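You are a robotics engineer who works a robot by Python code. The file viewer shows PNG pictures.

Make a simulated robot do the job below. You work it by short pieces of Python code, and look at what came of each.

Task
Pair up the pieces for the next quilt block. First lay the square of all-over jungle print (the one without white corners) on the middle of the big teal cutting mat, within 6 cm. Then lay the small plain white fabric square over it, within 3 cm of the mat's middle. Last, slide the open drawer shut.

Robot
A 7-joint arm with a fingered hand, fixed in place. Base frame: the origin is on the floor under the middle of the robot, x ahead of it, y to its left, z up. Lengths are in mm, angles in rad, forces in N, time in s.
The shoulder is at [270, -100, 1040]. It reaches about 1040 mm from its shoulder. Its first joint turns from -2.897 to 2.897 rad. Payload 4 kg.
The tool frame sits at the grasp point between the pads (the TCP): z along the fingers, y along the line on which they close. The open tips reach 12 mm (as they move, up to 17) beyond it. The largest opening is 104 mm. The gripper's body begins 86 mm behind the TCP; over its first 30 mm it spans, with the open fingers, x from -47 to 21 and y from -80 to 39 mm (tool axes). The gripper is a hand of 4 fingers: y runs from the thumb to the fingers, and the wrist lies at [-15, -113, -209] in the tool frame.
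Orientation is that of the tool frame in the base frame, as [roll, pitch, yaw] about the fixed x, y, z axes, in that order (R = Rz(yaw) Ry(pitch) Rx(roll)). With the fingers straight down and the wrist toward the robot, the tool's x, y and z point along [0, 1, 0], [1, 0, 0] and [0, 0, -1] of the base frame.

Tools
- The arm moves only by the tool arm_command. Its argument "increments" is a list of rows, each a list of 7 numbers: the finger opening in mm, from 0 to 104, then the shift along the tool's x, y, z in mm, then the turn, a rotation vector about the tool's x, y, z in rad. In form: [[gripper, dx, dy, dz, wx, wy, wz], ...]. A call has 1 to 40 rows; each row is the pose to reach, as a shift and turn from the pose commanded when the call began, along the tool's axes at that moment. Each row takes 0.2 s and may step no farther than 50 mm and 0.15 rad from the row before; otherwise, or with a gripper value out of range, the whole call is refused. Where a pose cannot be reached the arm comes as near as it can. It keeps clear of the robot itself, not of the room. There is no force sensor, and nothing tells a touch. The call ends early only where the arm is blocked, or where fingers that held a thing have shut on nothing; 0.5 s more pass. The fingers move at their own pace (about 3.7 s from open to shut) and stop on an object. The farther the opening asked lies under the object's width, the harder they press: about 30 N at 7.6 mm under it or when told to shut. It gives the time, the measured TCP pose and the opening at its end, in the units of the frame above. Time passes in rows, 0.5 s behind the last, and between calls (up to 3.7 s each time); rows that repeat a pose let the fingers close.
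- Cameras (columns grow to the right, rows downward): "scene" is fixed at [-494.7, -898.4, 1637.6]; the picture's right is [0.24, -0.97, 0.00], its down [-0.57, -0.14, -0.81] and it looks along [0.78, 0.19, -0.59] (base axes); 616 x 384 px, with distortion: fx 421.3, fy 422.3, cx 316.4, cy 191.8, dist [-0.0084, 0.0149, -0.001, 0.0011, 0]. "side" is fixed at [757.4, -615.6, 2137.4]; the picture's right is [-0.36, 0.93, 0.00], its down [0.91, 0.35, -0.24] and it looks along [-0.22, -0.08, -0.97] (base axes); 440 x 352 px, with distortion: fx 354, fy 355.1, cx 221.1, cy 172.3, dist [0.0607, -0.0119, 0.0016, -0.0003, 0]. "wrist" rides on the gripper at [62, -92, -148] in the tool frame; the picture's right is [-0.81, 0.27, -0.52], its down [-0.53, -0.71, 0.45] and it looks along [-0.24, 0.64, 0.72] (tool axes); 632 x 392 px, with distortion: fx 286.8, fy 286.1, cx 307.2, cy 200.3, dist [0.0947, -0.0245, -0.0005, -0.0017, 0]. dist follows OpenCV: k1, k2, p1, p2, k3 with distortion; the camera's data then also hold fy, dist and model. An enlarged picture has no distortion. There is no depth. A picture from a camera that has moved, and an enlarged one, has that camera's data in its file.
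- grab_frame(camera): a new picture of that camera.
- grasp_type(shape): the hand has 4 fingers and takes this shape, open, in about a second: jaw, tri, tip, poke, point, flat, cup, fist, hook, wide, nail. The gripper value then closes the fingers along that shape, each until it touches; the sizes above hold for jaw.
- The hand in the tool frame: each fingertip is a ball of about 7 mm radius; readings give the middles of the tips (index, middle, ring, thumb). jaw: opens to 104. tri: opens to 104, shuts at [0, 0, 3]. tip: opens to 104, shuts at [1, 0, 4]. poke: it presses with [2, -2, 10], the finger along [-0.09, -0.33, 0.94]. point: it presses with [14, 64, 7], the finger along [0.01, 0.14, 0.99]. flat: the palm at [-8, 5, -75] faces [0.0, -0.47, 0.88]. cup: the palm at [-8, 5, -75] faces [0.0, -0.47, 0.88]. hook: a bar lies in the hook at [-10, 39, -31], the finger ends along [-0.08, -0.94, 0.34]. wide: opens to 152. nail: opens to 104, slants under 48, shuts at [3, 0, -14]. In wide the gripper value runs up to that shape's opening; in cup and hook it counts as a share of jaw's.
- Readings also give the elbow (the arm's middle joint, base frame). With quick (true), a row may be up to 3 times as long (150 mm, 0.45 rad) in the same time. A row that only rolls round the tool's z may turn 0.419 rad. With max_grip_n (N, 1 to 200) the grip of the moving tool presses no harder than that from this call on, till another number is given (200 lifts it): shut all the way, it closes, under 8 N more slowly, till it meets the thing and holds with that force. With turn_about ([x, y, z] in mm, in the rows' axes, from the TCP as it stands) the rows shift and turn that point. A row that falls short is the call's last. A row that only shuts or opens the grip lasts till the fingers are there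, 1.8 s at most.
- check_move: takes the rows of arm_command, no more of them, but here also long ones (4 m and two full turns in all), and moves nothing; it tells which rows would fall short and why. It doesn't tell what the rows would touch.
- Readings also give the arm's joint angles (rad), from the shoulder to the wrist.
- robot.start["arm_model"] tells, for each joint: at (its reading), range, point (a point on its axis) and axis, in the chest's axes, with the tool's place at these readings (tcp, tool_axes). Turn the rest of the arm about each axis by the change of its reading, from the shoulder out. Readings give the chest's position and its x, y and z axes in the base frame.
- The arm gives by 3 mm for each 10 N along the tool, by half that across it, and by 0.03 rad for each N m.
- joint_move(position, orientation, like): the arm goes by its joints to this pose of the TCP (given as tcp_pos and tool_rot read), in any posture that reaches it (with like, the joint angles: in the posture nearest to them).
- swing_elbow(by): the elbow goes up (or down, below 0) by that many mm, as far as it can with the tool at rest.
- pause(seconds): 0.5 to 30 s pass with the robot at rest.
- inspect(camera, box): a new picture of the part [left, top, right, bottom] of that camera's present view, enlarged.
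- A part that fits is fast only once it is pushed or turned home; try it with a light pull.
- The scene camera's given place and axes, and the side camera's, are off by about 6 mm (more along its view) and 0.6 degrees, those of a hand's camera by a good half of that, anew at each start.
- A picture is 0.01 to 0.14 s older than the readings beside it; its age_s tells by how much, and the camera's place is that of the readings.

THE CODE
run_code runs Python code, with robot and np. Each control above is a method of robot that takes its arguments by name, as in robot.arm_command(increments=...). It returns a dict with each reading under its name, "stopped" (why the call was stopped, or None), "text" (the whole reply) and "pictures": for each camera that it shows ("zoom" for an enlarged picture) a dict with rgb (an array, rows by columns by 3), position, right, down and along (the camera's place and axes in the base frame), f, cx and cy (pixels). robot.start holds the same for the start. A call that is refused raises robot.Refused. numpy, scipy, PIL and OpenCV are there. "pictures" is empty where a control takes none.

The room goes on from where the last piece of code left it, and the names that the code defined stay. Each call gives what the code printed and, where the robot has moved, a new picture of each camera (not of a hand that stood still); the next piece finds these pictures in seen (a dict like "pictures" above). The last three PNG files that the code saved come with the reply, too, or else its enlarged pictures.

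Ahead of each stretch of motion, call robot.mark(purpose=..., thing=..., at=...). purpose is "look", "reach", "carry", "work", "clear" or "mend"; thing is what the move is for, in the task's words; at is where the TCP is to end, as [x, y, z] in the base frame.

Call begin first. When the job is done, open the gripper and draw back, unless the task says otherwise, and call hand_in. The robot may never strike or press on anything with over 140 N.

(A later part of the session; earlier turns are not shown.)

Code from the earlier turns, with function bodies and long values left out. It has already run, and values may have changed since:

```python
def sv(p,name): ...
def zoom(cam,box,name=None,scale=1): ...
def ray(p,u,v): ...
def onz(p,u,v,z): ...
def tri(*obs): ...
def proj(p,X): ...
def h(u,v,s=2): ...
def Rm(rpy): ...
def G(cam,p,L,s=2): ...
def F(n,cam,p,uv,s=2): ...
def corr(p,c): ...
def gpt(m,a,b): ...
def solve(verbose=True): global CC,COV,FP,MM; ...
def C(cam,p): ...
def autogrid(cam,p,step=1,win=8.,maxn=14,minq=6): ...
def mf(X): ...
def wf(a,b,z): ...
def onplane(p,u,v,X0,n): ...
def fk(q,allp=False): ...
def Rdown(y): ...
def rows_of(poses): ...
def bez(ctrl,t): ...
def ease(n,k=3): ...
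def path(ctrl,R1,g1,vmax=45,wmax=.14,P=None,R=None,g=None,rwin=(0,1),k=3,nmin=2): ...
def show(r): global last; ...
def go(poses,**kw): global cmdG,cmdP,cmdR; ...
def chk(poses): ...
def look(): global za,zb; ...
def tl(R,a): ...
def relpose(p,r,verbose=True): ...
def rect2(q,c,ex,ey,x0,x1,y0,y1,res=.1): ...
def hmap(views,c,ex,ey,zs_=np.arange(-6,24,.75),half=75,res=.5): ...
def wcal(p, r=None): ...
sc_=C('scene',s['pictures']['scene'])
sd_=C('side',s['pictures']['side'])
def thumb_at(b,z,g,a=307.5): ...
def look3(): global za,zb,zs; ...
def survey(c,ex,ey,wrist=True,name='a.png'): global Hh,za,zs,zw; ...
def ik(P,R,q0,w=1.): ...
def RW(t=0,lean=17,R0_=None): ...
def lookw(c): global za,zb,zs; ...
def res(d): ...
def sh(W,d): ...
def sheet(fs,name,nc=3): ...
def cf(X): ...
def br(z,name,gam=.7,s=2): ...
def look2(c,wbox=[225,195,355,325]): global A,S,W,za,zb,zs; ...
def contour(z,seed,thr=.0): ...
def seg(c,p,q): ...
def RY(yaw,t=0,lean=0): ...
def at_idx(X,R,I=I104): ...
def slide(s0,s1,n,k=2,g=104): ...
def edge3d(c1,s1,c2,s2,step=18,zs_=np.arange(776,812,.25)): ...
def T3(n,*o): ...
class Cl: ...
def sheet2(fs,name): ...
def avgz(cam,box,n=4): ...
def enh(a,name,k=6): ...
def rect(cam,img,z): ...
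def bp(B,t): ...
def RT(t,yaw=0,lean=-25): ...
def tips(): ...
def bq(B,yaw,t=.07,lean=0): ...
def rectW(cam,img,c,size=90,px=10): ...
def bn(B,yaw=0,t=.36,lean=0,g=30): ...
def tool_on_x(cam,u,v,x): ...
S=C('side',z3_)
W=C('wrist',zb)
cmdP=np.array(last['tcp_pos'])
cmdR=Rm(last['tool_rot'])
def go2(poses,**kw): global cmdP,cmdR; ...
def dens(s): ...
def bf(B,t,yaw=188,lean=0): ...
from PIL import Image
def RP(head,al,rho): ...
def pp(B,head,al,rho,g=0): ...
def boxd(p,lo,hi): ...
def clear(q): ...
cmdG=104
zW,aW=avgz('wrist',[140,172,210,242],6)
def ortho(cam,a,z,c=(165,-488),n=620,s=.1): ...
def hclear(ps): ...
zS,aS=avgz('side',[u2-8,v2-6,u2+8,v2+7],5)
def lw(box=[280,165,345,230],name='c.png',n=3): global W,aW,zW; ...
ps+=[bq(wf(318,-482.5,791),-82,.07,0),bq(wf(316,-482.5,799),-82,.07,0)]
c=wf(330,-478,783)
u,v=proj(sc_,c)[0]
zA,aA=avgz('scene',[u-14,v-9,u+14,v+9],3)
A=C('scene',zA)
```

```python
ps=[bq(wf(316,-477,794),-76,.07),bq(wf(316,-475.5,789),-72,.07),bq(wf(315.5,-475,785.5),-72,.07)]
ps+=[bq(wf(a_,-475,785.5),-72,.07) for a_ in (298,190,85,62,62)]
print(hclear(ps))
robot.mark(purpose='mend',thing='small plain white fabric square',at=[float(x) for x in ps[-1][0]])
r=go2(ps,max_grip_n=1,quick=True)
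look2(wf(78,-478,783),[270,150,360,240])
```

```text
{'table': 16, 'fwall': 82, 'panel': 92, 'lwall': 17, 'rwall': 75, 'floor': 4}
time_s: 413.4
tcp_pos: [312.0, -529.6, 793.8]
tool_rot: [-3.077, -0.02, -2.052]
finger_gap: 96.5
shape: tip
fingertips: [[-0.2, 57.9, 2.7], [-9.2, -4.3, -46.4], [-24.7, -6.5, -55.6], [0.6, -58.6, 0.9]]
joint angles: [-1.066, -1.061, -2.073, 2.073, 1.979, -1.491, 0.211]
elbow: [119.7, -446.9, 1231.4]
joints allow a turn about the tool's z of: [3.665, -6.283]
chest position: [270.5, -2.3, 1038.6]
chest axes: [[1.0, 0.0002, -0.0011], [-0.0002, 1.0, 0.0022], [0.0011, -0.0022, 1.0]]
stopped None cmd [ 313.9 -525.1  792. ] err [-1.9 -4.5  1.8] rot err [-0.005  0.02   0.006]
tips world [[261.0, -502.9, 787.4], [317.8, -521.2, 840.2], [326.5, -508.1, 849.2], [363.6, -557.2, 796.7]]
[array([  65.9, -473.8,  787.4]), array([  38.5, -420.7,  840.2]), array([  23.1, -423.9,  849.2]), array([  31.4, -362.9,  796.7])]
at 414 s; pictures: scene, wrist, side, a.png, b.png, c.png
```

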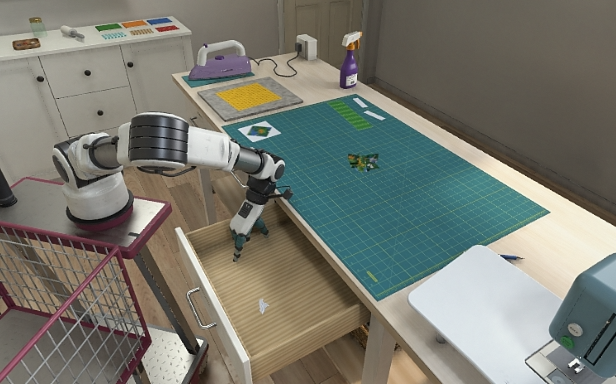

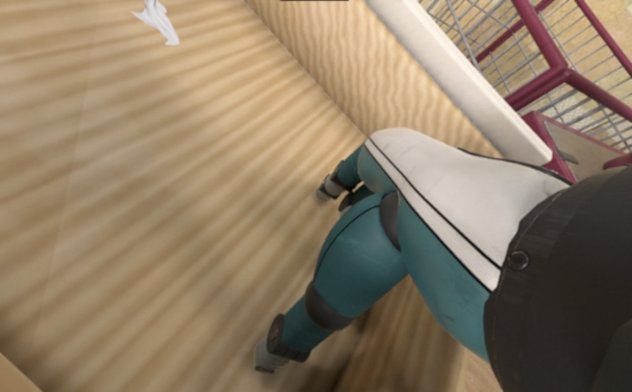

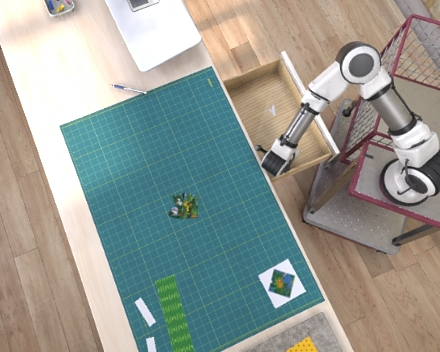

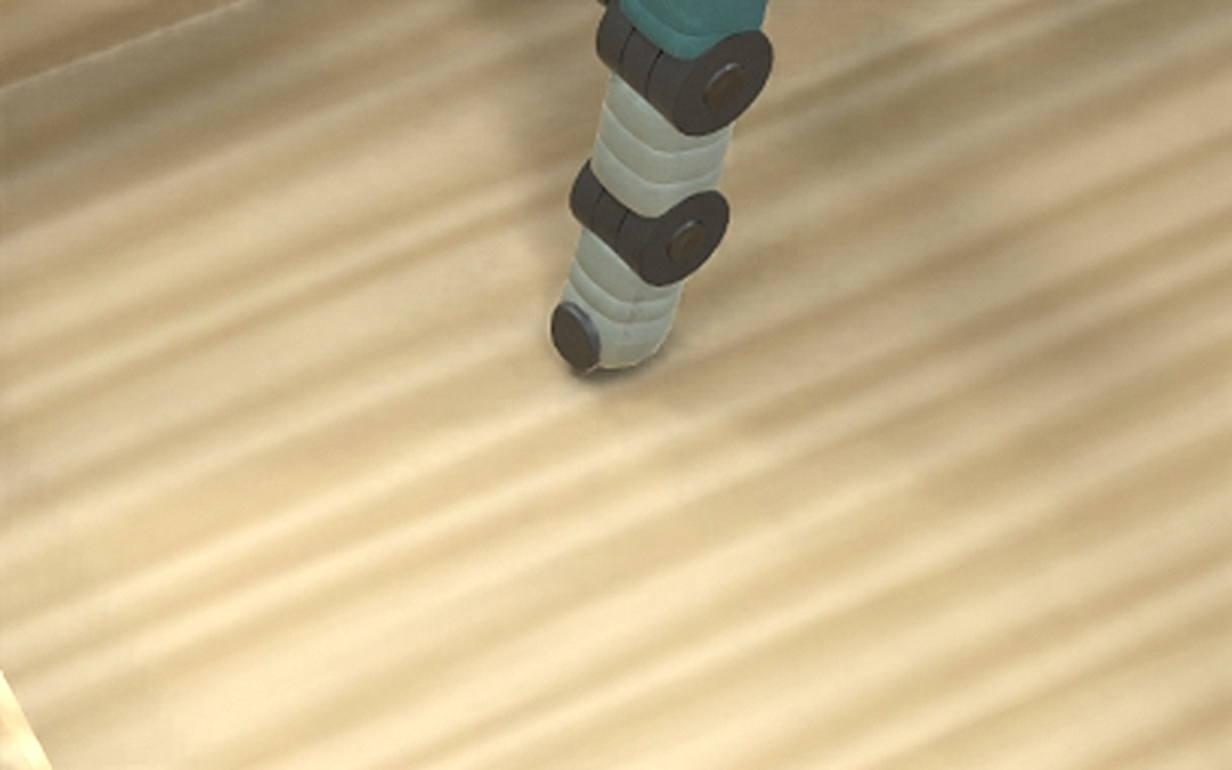

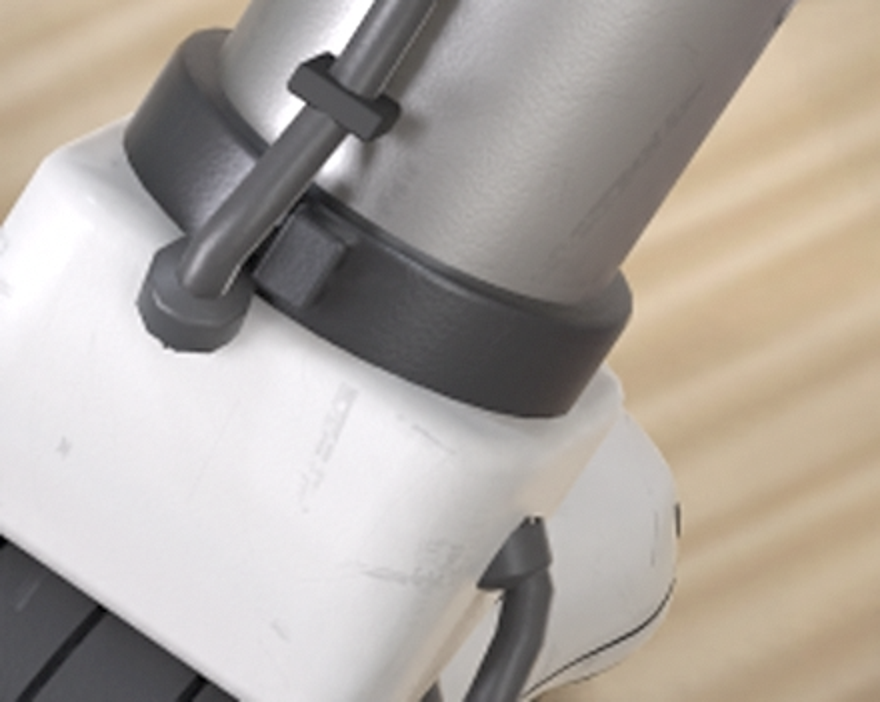

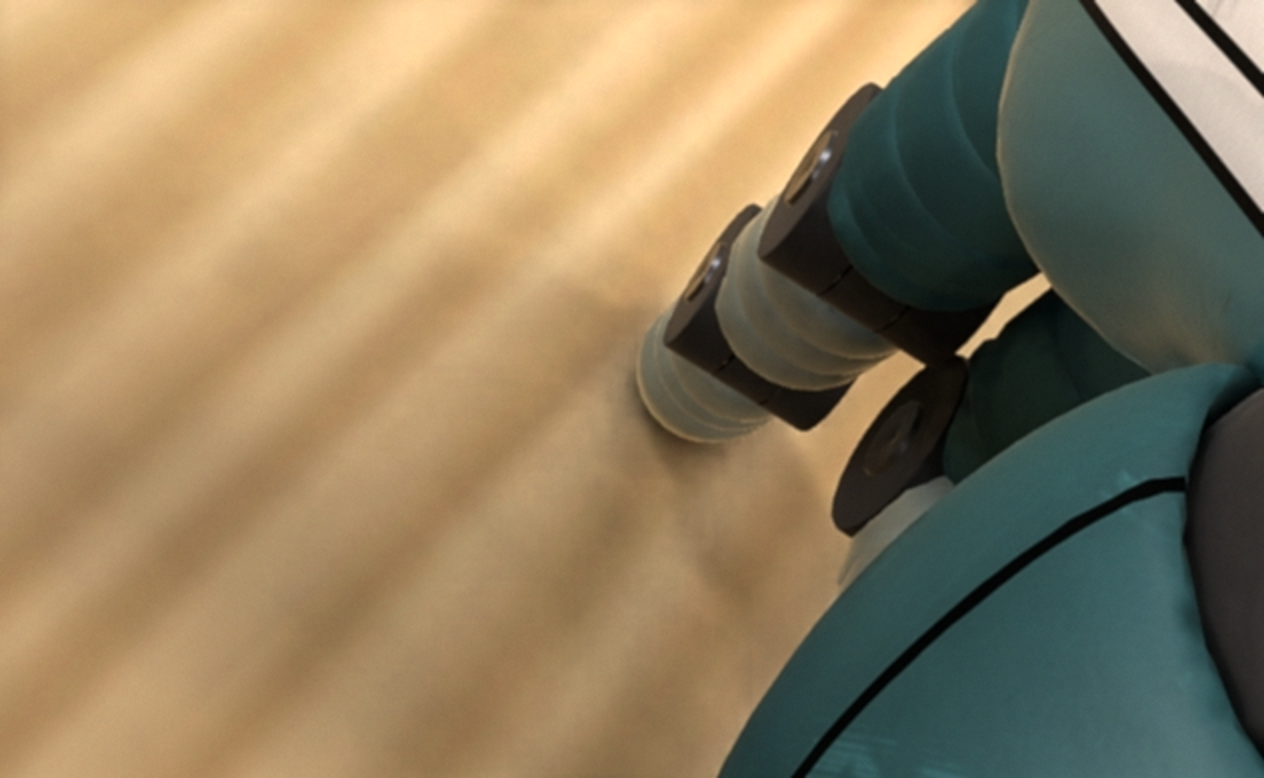

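```python
def view2(c,n=4,k=3):
    global zA,aA,A,zS,aS,S
    X=wf(*c,783);u,v=proj(sc_,X)[0];u2,v2=proj(sd_,X)[0]
    zA,aA=avgz('scene',[u-15,v-9,u+15,v+10],n);enh(aA,'a.png',k);A=C('scene',zA)
    zS,aS=avgz('side',[u2-10,v2-8,u2+10,v2+8],n);enh(aS,'b.png',k);S=C('side',zS)
    Image.fromarray(np.hstack([ortho(A,aA,782,c),ortho(S,aS,782,c)])).save('c.png')
c=mf(onz(sc_,263,306,782));print(c)
view2((round(c[0]),round(c[1])))
```

```text
[ 245.6 -476.9  782. ]
at 414 s; pictures: a.png, b.png, c.png
```

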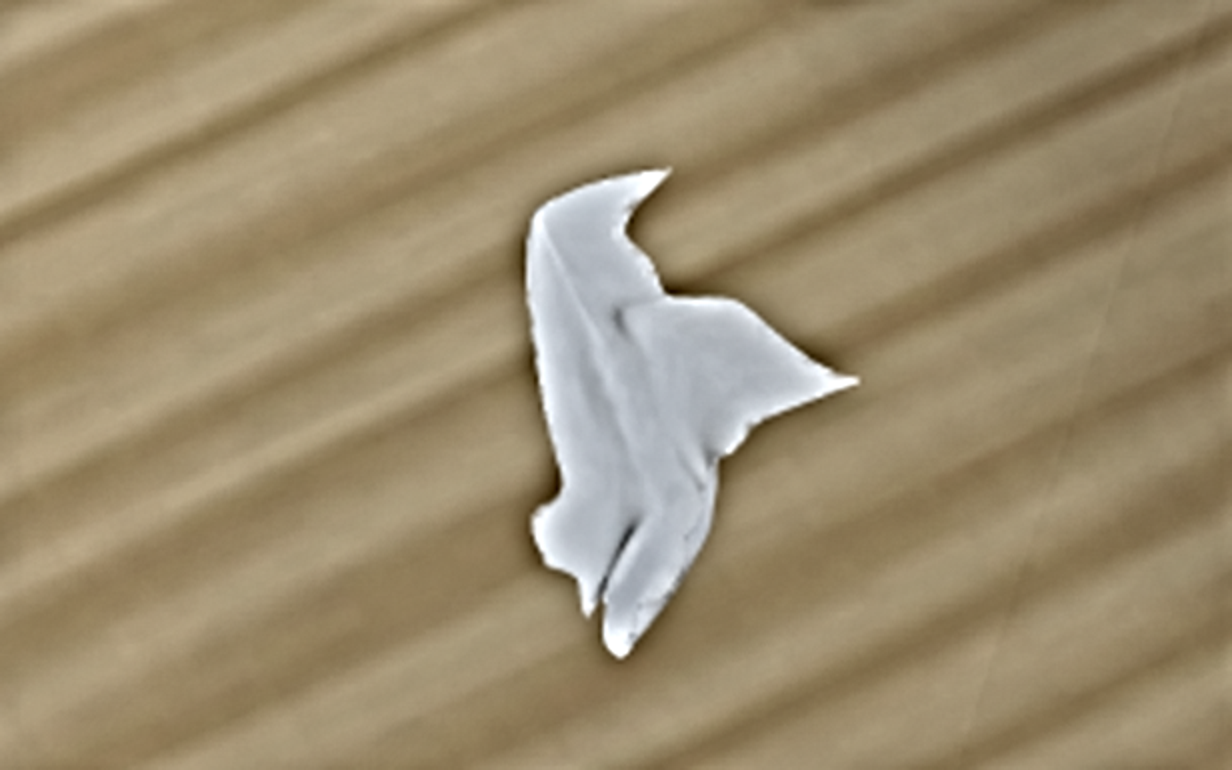

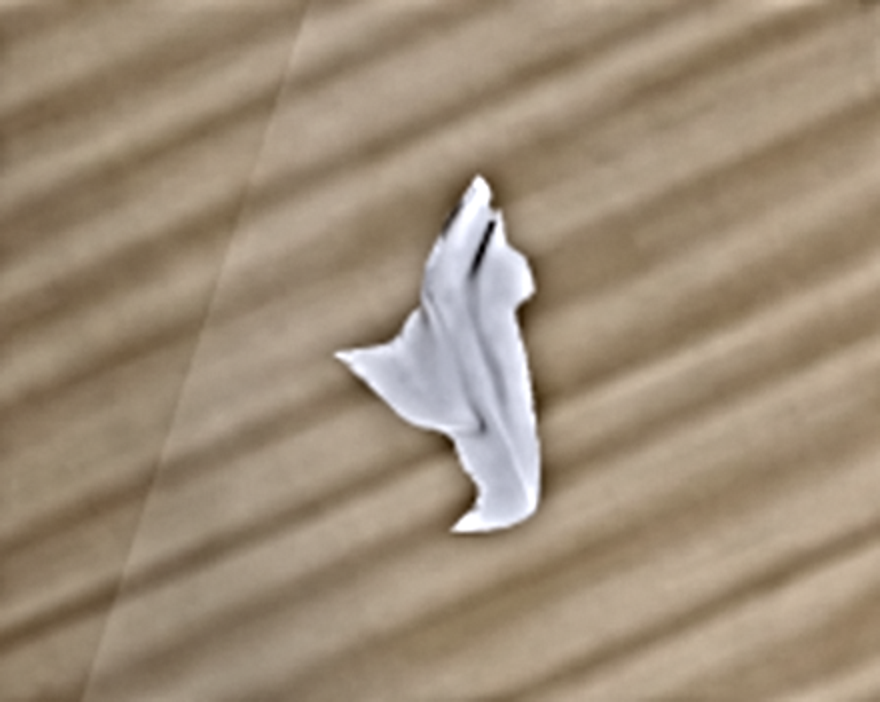

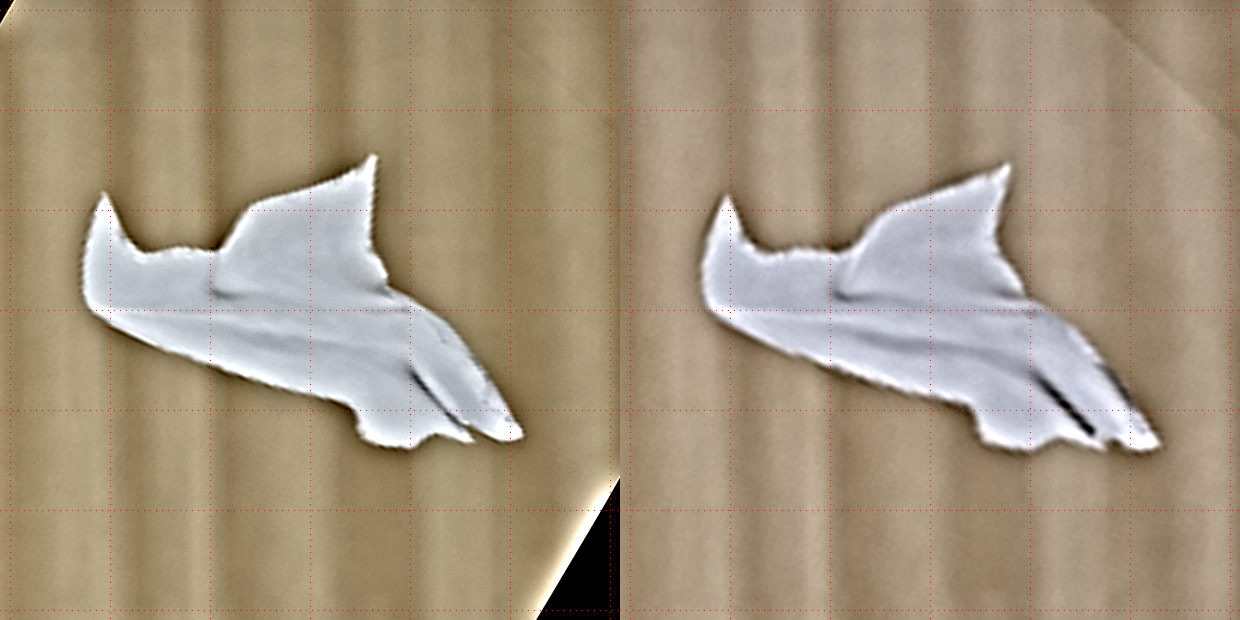

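```python
ps=[bq(wf(63,-475,792),-72,.07)]
ps+=[bq(wf(63+179*s,-475-4*s,794+14*np.sin(np.pi*s)**.7),-72+92*s,.07+.05*np.sin(np.pi*s)) for s in np.clip(ease(14,3),0,.99999)]
ps+=[bq(wf(242,-479,z_),20,.07) for z_ in (789,786)]
ps+=[bq(wf(242-117*s,-479+55*s,786.3),20+16*s,.07) for s in ease(7,2)]
print(hclear(ps));chk(ps)
robot.mark(purpose='mend',thing='small plain white fabric square',at=[float(x) for x in ps[-1][0]])
r=go2(ps,max_grip_n=1)
look2(wf(128,-424,783),[270,150,360,240])
```

```text
{'table': 21, 'fwall': 28, 'panel': 28, 'lwall': 20, 'rwall': 154, 'floor': 4}
24 every row is in reach
fingertips at the last pose, as now bent (base frame): [[253.0, -584.0, 786.0], [254.0, -523.0, 839.0], [239.0, -518.0, 848.0], [273.0, -468.0, 794.0]]
time_s: 419.3
tcp_pos: [263.2, -527.4, 795.2]
tool_rot: [-3.098, 0.003, -0.167]
finger_gap: 89.8
shape: tip
fingertips: [[0.4, 52.8, 4.0], [-9.2, -4.3, -46.4], [-24.7, -6.5, -55.6], [0.6, -58.6, 0.9]]
joint angles: [-0.614, -0.981, -2.035, 2.525, 0.85, -0.997, -1.087]
elbow: [-7.1, -337.5, 1258.4]
joints allow a turn about the tool's z of: [5.585, -4.538]
chest position: [270.2, -1.8, 1038.7]
chest axes: [[1.0, 0.0, -0.0009], [0.0, 1.0, 0.0016], [0.0009, -0.0016, 1.0]]
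stopped None cmd [ 263.  -523.3  792.8] err [ 0.2 -4.1  2.4] rot err [-0.026 -0.003  0.007]
tips world [[254.8, -579.3, 788.9], [254.6, -523.7, 841.8], [239.7, -519.3, 851.1], [273.5, -469.7, 796.9]]
[array([ 124.2, -423.9,  788.9]), array([  85.1, -463.5,  841.8]), array([  92.6, -477.2,  851.1]), array([  33.7, -488.5,  796.9])]
at 422 s; pictures: scene, wrist, side, a.png, b.png, c.png
```

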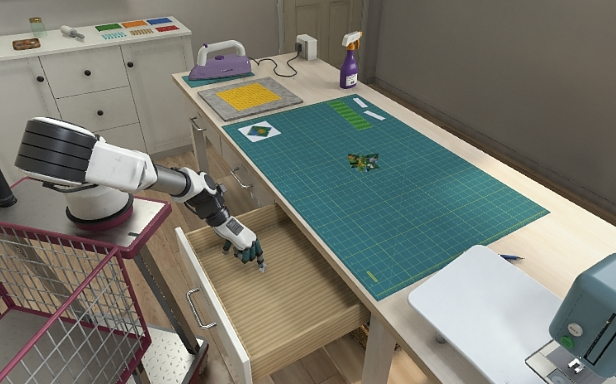

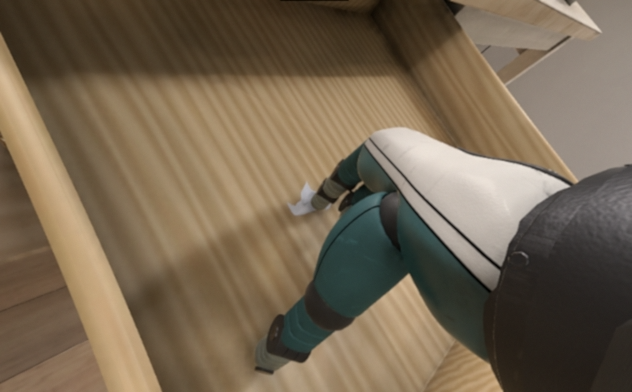

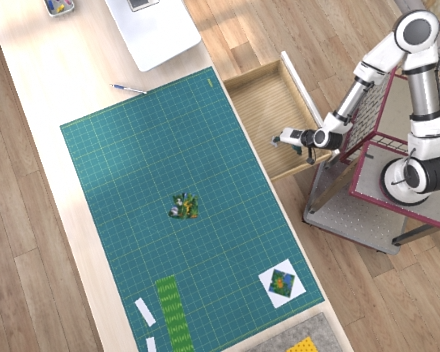

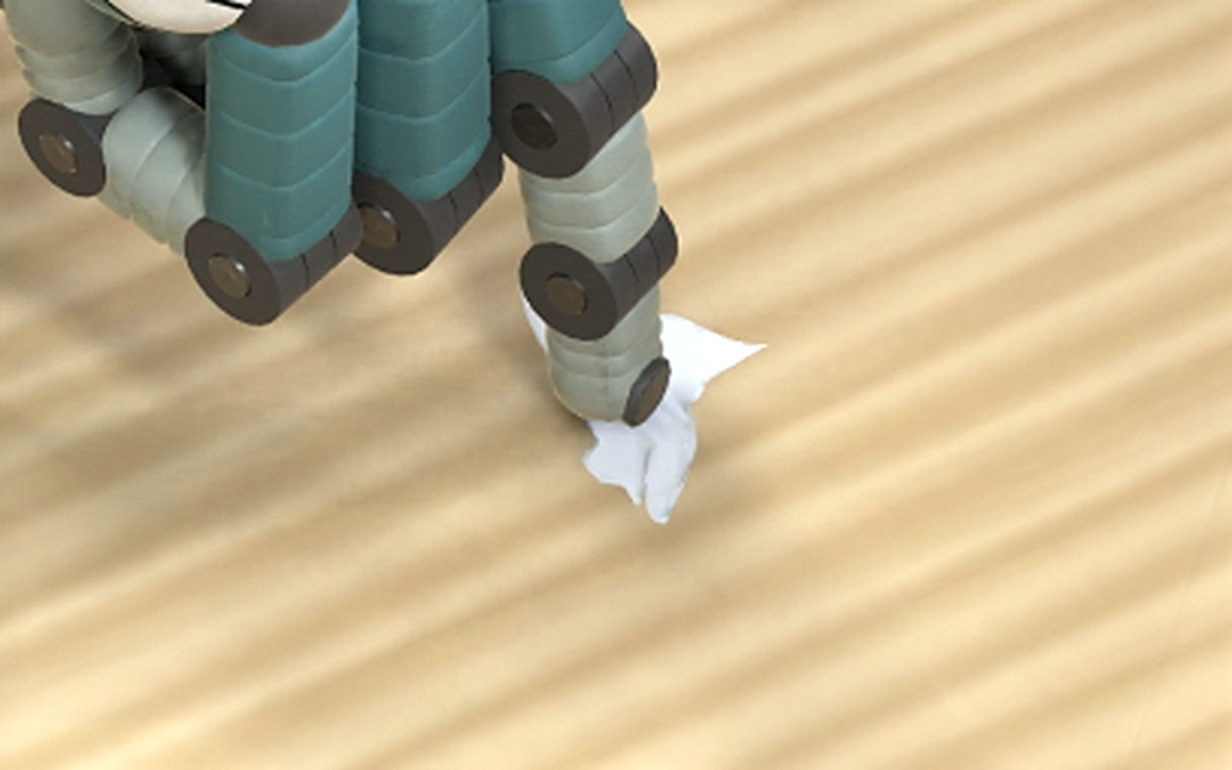

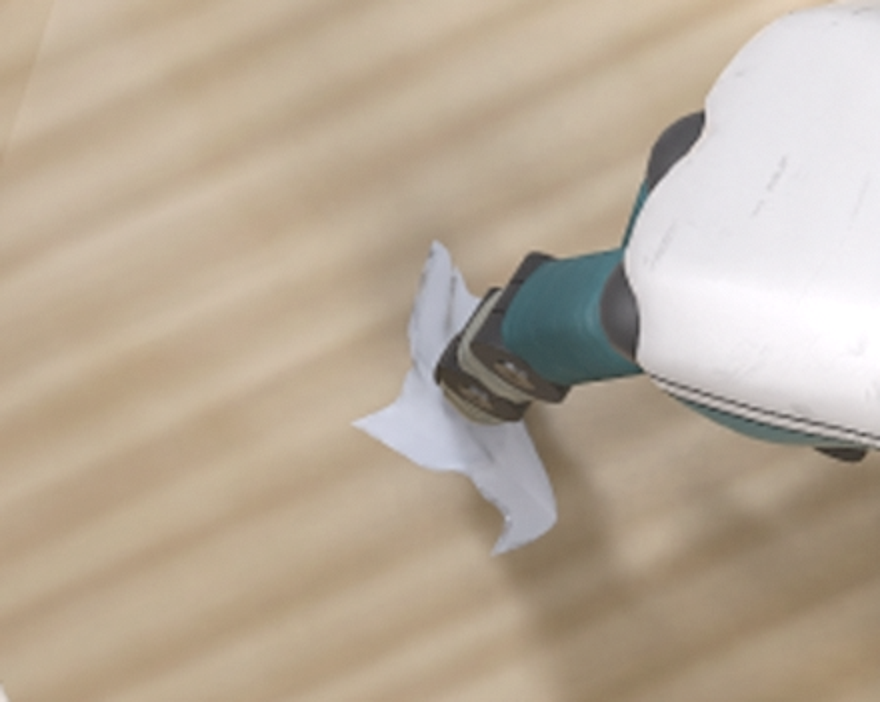

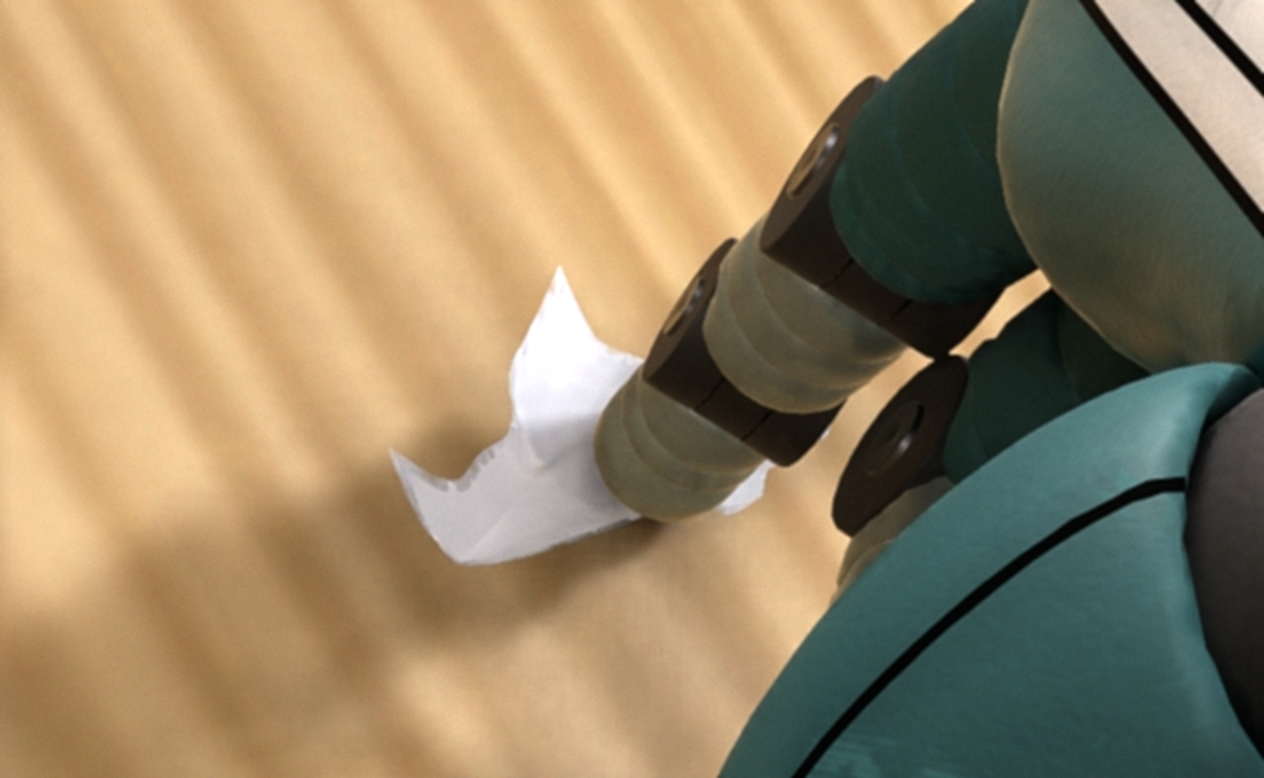

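```python
T3('tip',(A,664,523),(S,436,240));T3('spike',(A,768,345),(S,352,424));print(mf(onz(S,*h(555,520),782)),mf(onz(S,*h(492,555),782)))
ps=[bq(wf(125,-423,792),36,.07)]
ps+=[bq(wf(125-2*s,-423+1*s,795+3*np.sin(np.pi*s)),36+60*s,.07) for s in ease(10,2)]
ps+=[bq(wf(123,-422,z_),96,.07) for z_ in (789,786)]
ps+=[bq(wf(123-111*s,-422-4*s,786),96+2*s,.07,-5*s) for s in ease(7,3)]
print(hclear(ps))
robot.mark(purpose='mend',thing='small plain white fabric square',at=[float(x) for x in ps[-1][0]])
r=go2(ps,max_grip_n=1)
look2(wf(15,-426,783),[270,150,360,240])
```

```text
tip [ 146.6 -429.3  783.5] [0.3, 0.3]
spike [ 125.8 -405.2  783.3] [0.4, 0.4]
[ 100.3 -427.   782. ] [  99.2 -416.1  782. ]
{'table': 101, 'fwall': 17, 'panel': 27, 'lwall': 19, 'rwall': 227, 'floor': 4}
time_s: 427.0
tcp_pos: [288.0, -470.0, 792.4]
tool_rot: [-3.095, -0.064, 0.907]
finger_gap: 91.0
shape: tip
fingertips: [[0.1, 58.3, 1.7], [-9.2, -4.3, -46.4], [-24.7, -6.5, -55.6], [0.6, -58.6, 0.9]]
joint angles: [-0.527, -0.829, -2.218, 2.48, 0.578, -0.077, -1.827]
elbow: [1.5, -293.0, 1308.9]
joints allow a turn about the tool's z of: [0.175, -3.665]
chest position: [270.1, -1.7, 1038.7]
chest axes: [[1.0, 0.0, -0.0008], [0.0, 1.0, 0.0015], [0.0008, -0.0015, 1.0]]
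stopped None cmd [ 287.1 -464.6  792.5] err [ 0.9 -5.4 -0.1] rot err [-0.024 -0.022  0.01 ]
tips world [[334.0, -505.5, 788.0], [278.8, -478.3, 838.3], [267.5, -489.8, 846.5], [242.2, -433.5, 794.3]]
[array([  16. , -420.4,  788. ]), array([  35.9, -478.7,  838.3]), array([  52.1, -478.5,  846.5]), array([  30.4, -536.3,  794.3])]
at 430 s; pictures: scene, wrist, side, a.png, b.png, c.png
```

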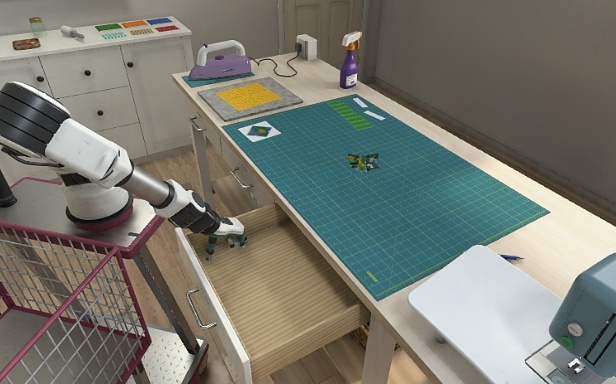

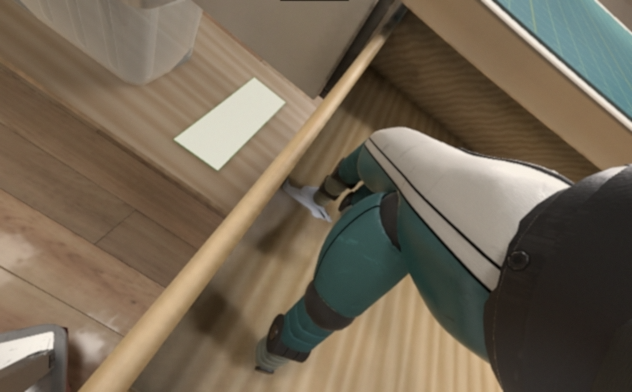

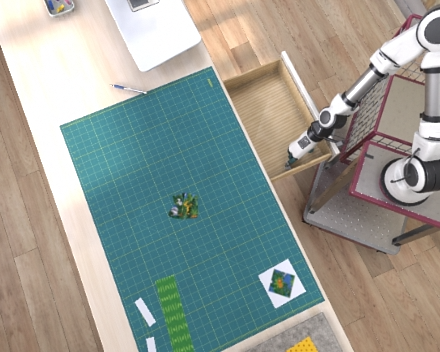

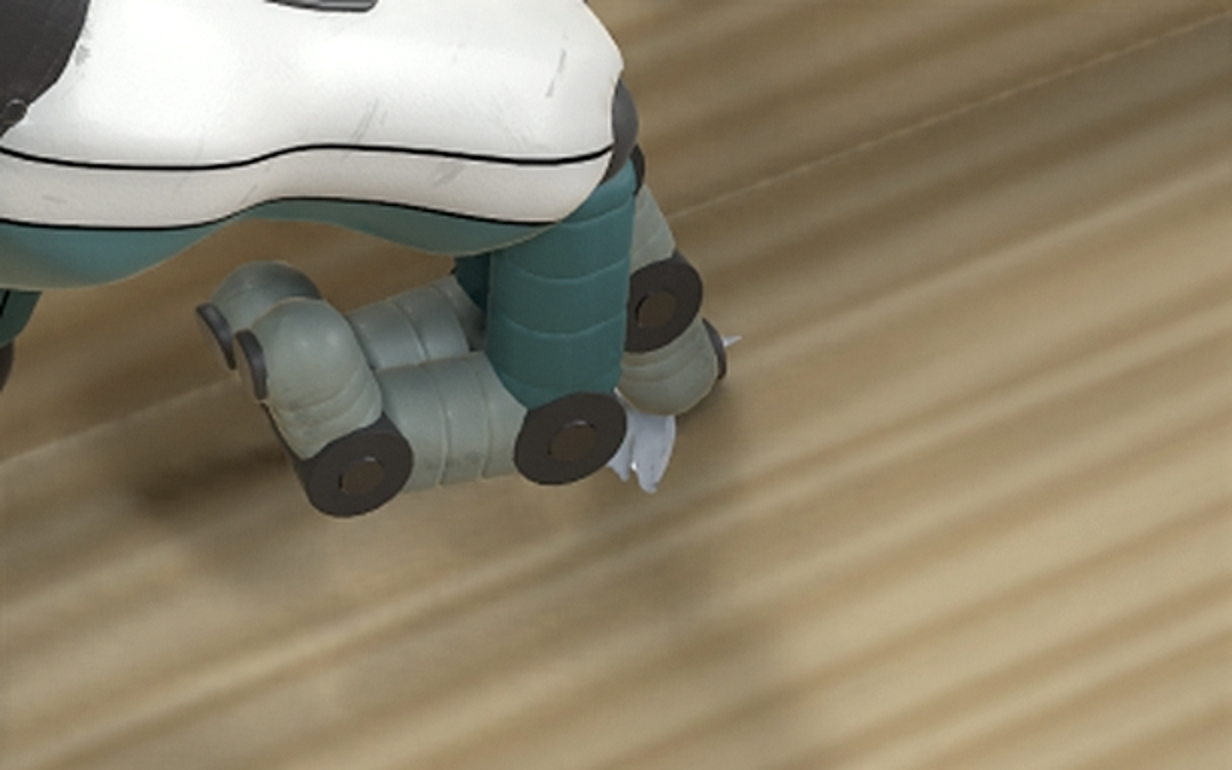

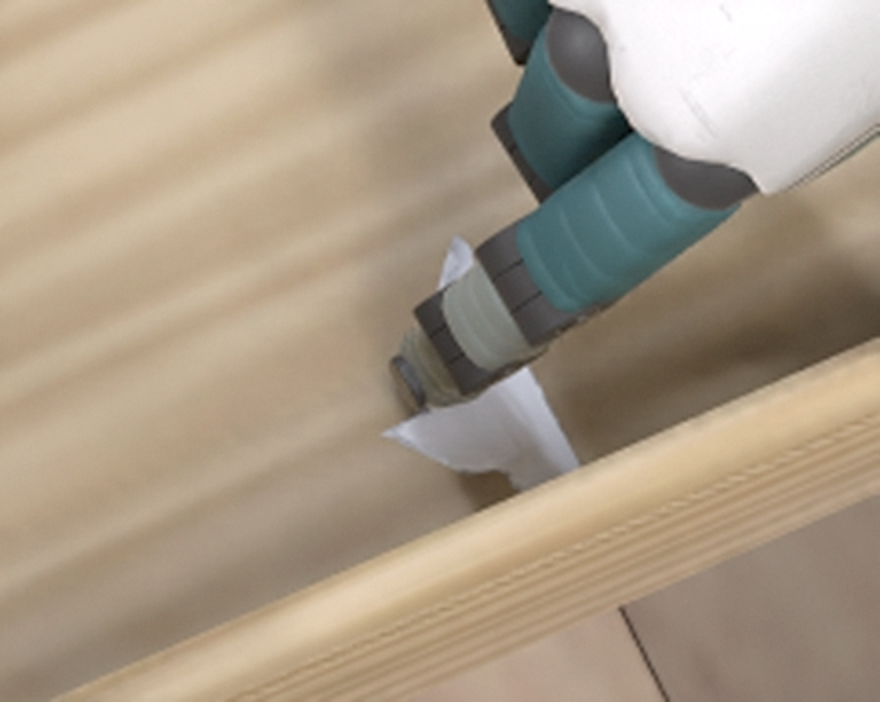

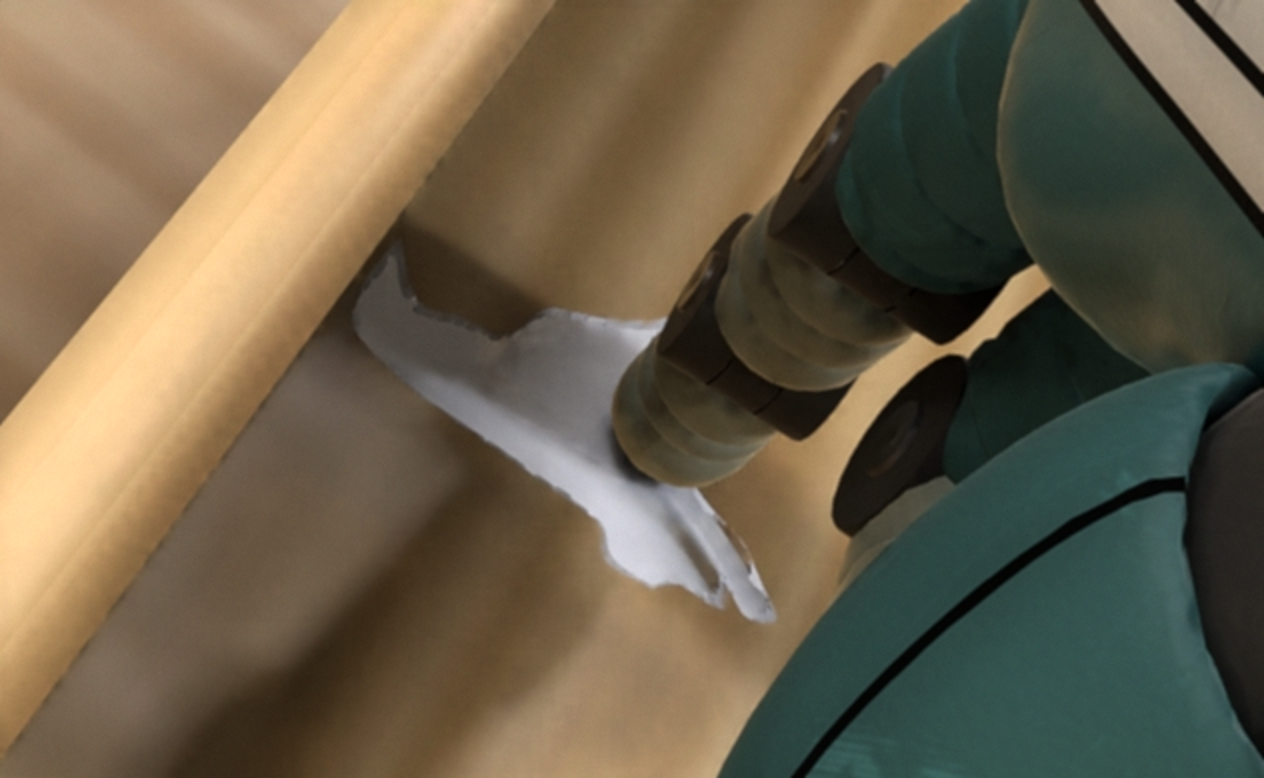

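```python
X=T3('tip',(A,652,492),(S,457,236));print(mf(onz(W,*h(773,620),783.3)),mf(onz(W,*h(353,320),782)),mf(onz(W,*h(398,242),782)))
print('wall foot',mf(onz(A,*h(900,128),781.5)),mf(onz(A,*h(100,423),781.5)))
tp=mf(X);YW=90
ps=[bq(wf(13,-425,793),97,.08,-3),bq(wf(27,-425,799),95,.1,2),bq(wf(tp[0]+10,tp[1],797),92,.12,7),bq(wf(tp[0]+12,tp[1]-2,790),YW,.13,8),bq(wf(tp[0]+12,tp[1]-3,783),YW,.13,8),bq(wf(tp[0]+10,tp[1]-3,778),YW,.13,8),bq(wf(tp[0]+5,tp[1]-3,778),YW,.13,8)]
print(hclear(ps))
robot.mark(purpose='mend',thing='small plain white fabric square',at=[float(x) for x in ps[-1][0]])
r=go2(ps,max_grip_n=1)
look2(wf(25,-426,783),[270,150,360,240])
```

```text
tip [  32.1 -432.1  784.3] [1.9, 1.9]
[  31.8 -433.8  783.3] [ -14.7 -433.6  782. ] [ -15.5 -423.2  782. ]
wall foot [ -18.7 -371.2  781.5] [ -18.6 -487.3  781.5]
{'table': 124, 'fwall': 8, 'panel': 18, 'lwall': 15, 'rwall': 322, 'floor': 0}
time_s: 432.1
tcp_pos: [266.3, -480.4, 791.7]
tool_rot: [-3.048, 0.157, 0.787]
finger_gap: 98.1
shape: tip
fingertips: [[-1.7, 64.3, -0.4], [-9.2, -4.3, -46.4], [-24.7, -6.5, -55.6], [0.6, -58.6, 0.9]]
joint angles: [-0.504, -0.862, -2.135, 2.573, 0.576, -0.45, -1.815]
elbow: [-7.3, -291.7, 1299.6]
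out of reach, approached as far as the arm can: row 7 (row 7: joint 4 at its end (1 is at the shoulder); short by 7.0 mm and 0.0 rad)
joints allow a turn about the tool's z of: [0.0, -3.84]
chest position: [270.3, -0.8, 1038.1]
chest axes: [[1.0, 0.0, -0.0007], [0.0, 1.0, 0.0009], [0.0007, -0.0009, 1.0]]
stopped None cmd [ 268.8 -469.8  788. ] err [ -2.5 -10.6   3.7] rot err [-0.036 -0.017  0.015]
tips world [[309.9, -527.4, 786.4], [265.1, -481.7, 839.2], [254.4, -490.6, 850.8], [225.8, -438.2, 796.1]]
[array([  48.6, -421.9,  786.4]), array([  48.1, -485.9,  839.2]), array([  62. , -487.2,  850.8]), array([  45.3, -544.4,  796.1])]
at 432 s; pictures: scene, wrist, side, a.png, b.png, c.png
```

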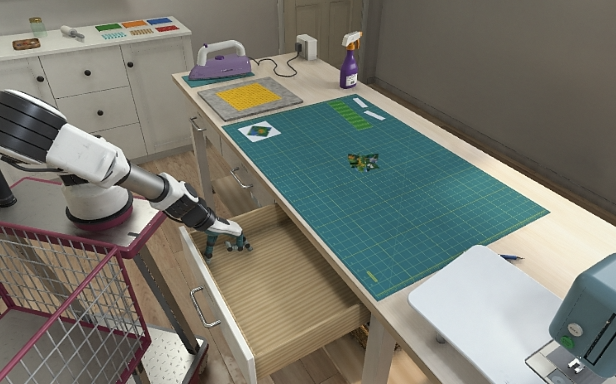

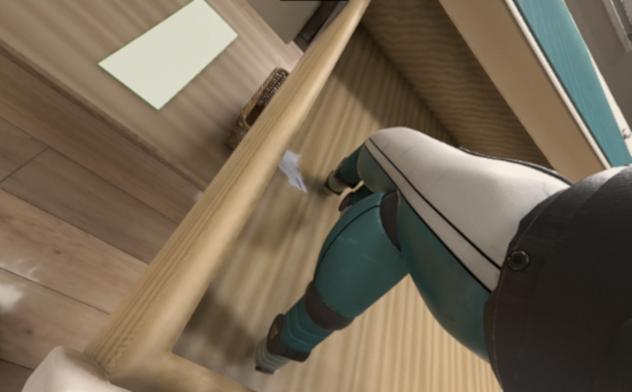

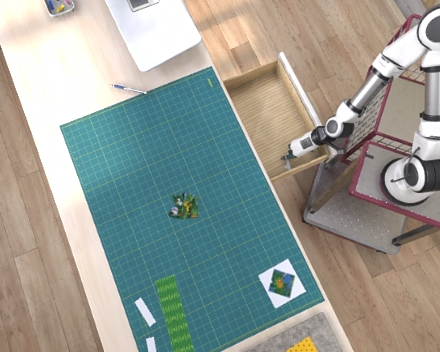

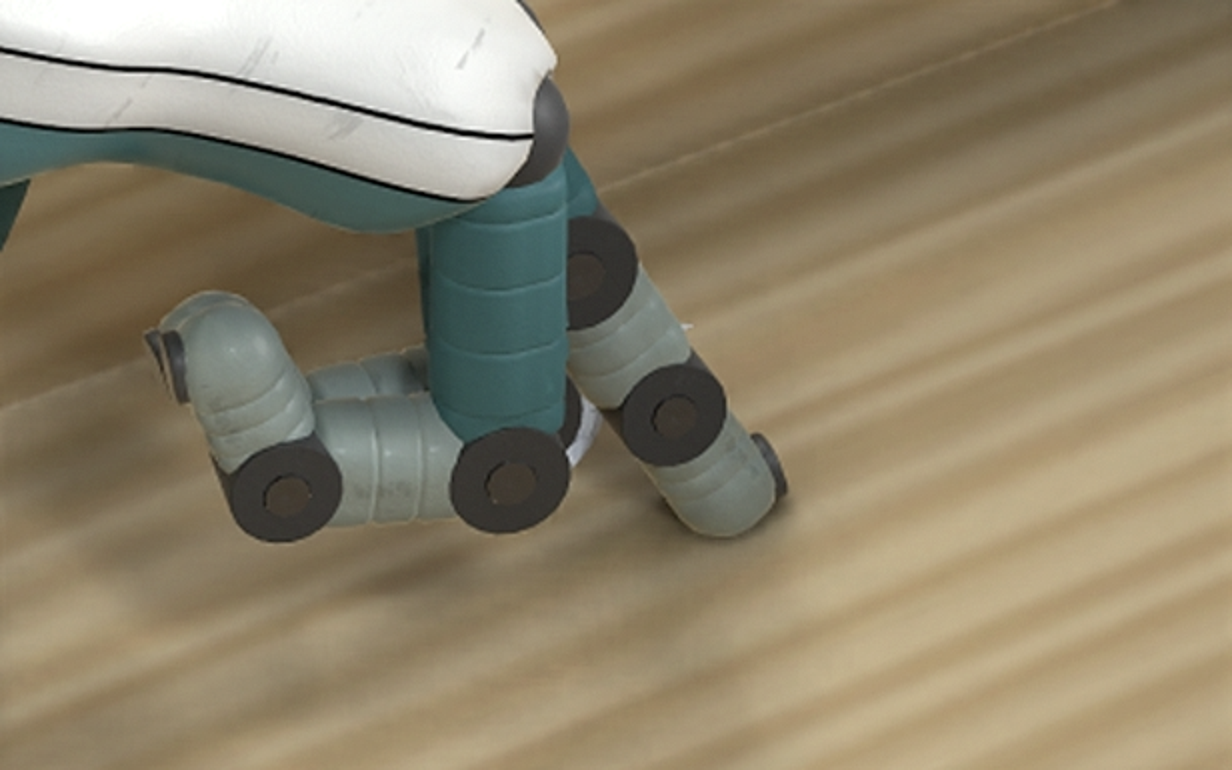

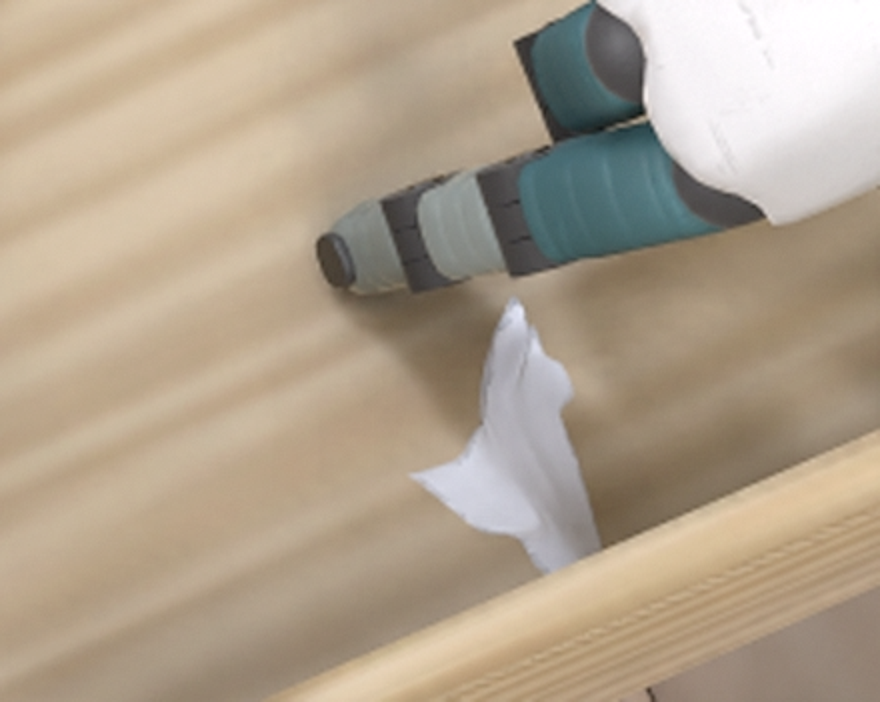

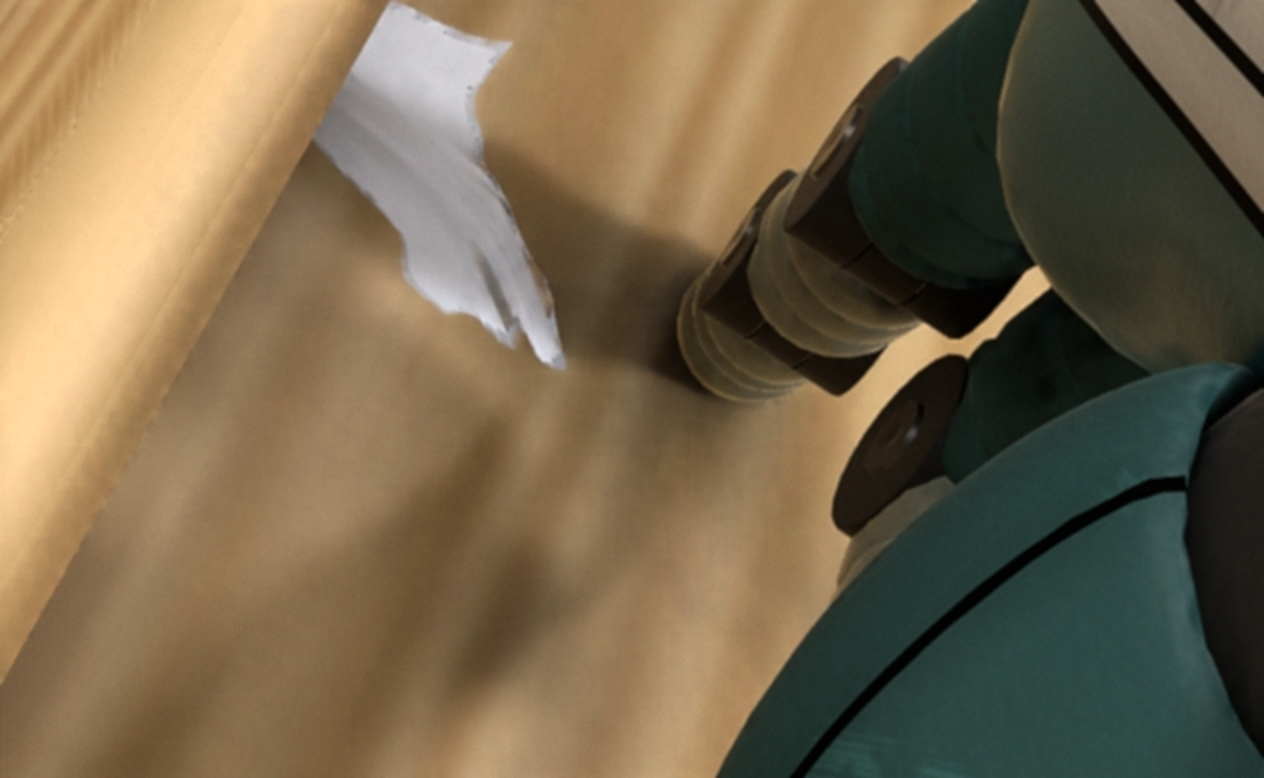

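```python
k='fingertips at the last pose, as now bent (base frame)'
def sync():
    global cmdP
    r=robot.check_move(increments=[[cmdG,0,0,0,0,0,0]]);F=np.array(r[k]);ft=np.array(last['fingertips'])
    d=F-(cmdP+ft@cmdR.T);print(d.round(1));return d.mean(0)
print(sync())
print('tip',mf(onz(S,*h(514,297),783.3)),mf(onz(W,*h(562,369),783.3)),'spike',mf(onz(S,*h(409,473),783.3)))
z=zoom('scene',[165,215,275,384]);br(z,'a.png',.8);A=C('scene',z)
z=zoom('side',[265,40,355,175]);br(z,'b.png',.9);S=C('side',z)
```

```text
[[-4.6 -7.8 -2.2]
 [-3.2 -7.  -1.3]
 [-4.7 -6.6 -0.8]
 [-4.1 -6.9 -1.6]]
[-4.176 -7.092 -1.489]
tip [  32.4 -439.4  783.3] [  34.3 -438.9  783.3] spike [  14.7 -413.6  783.3]
at 432 s; pictures: scene, wrist, side, a.png, b.png
```

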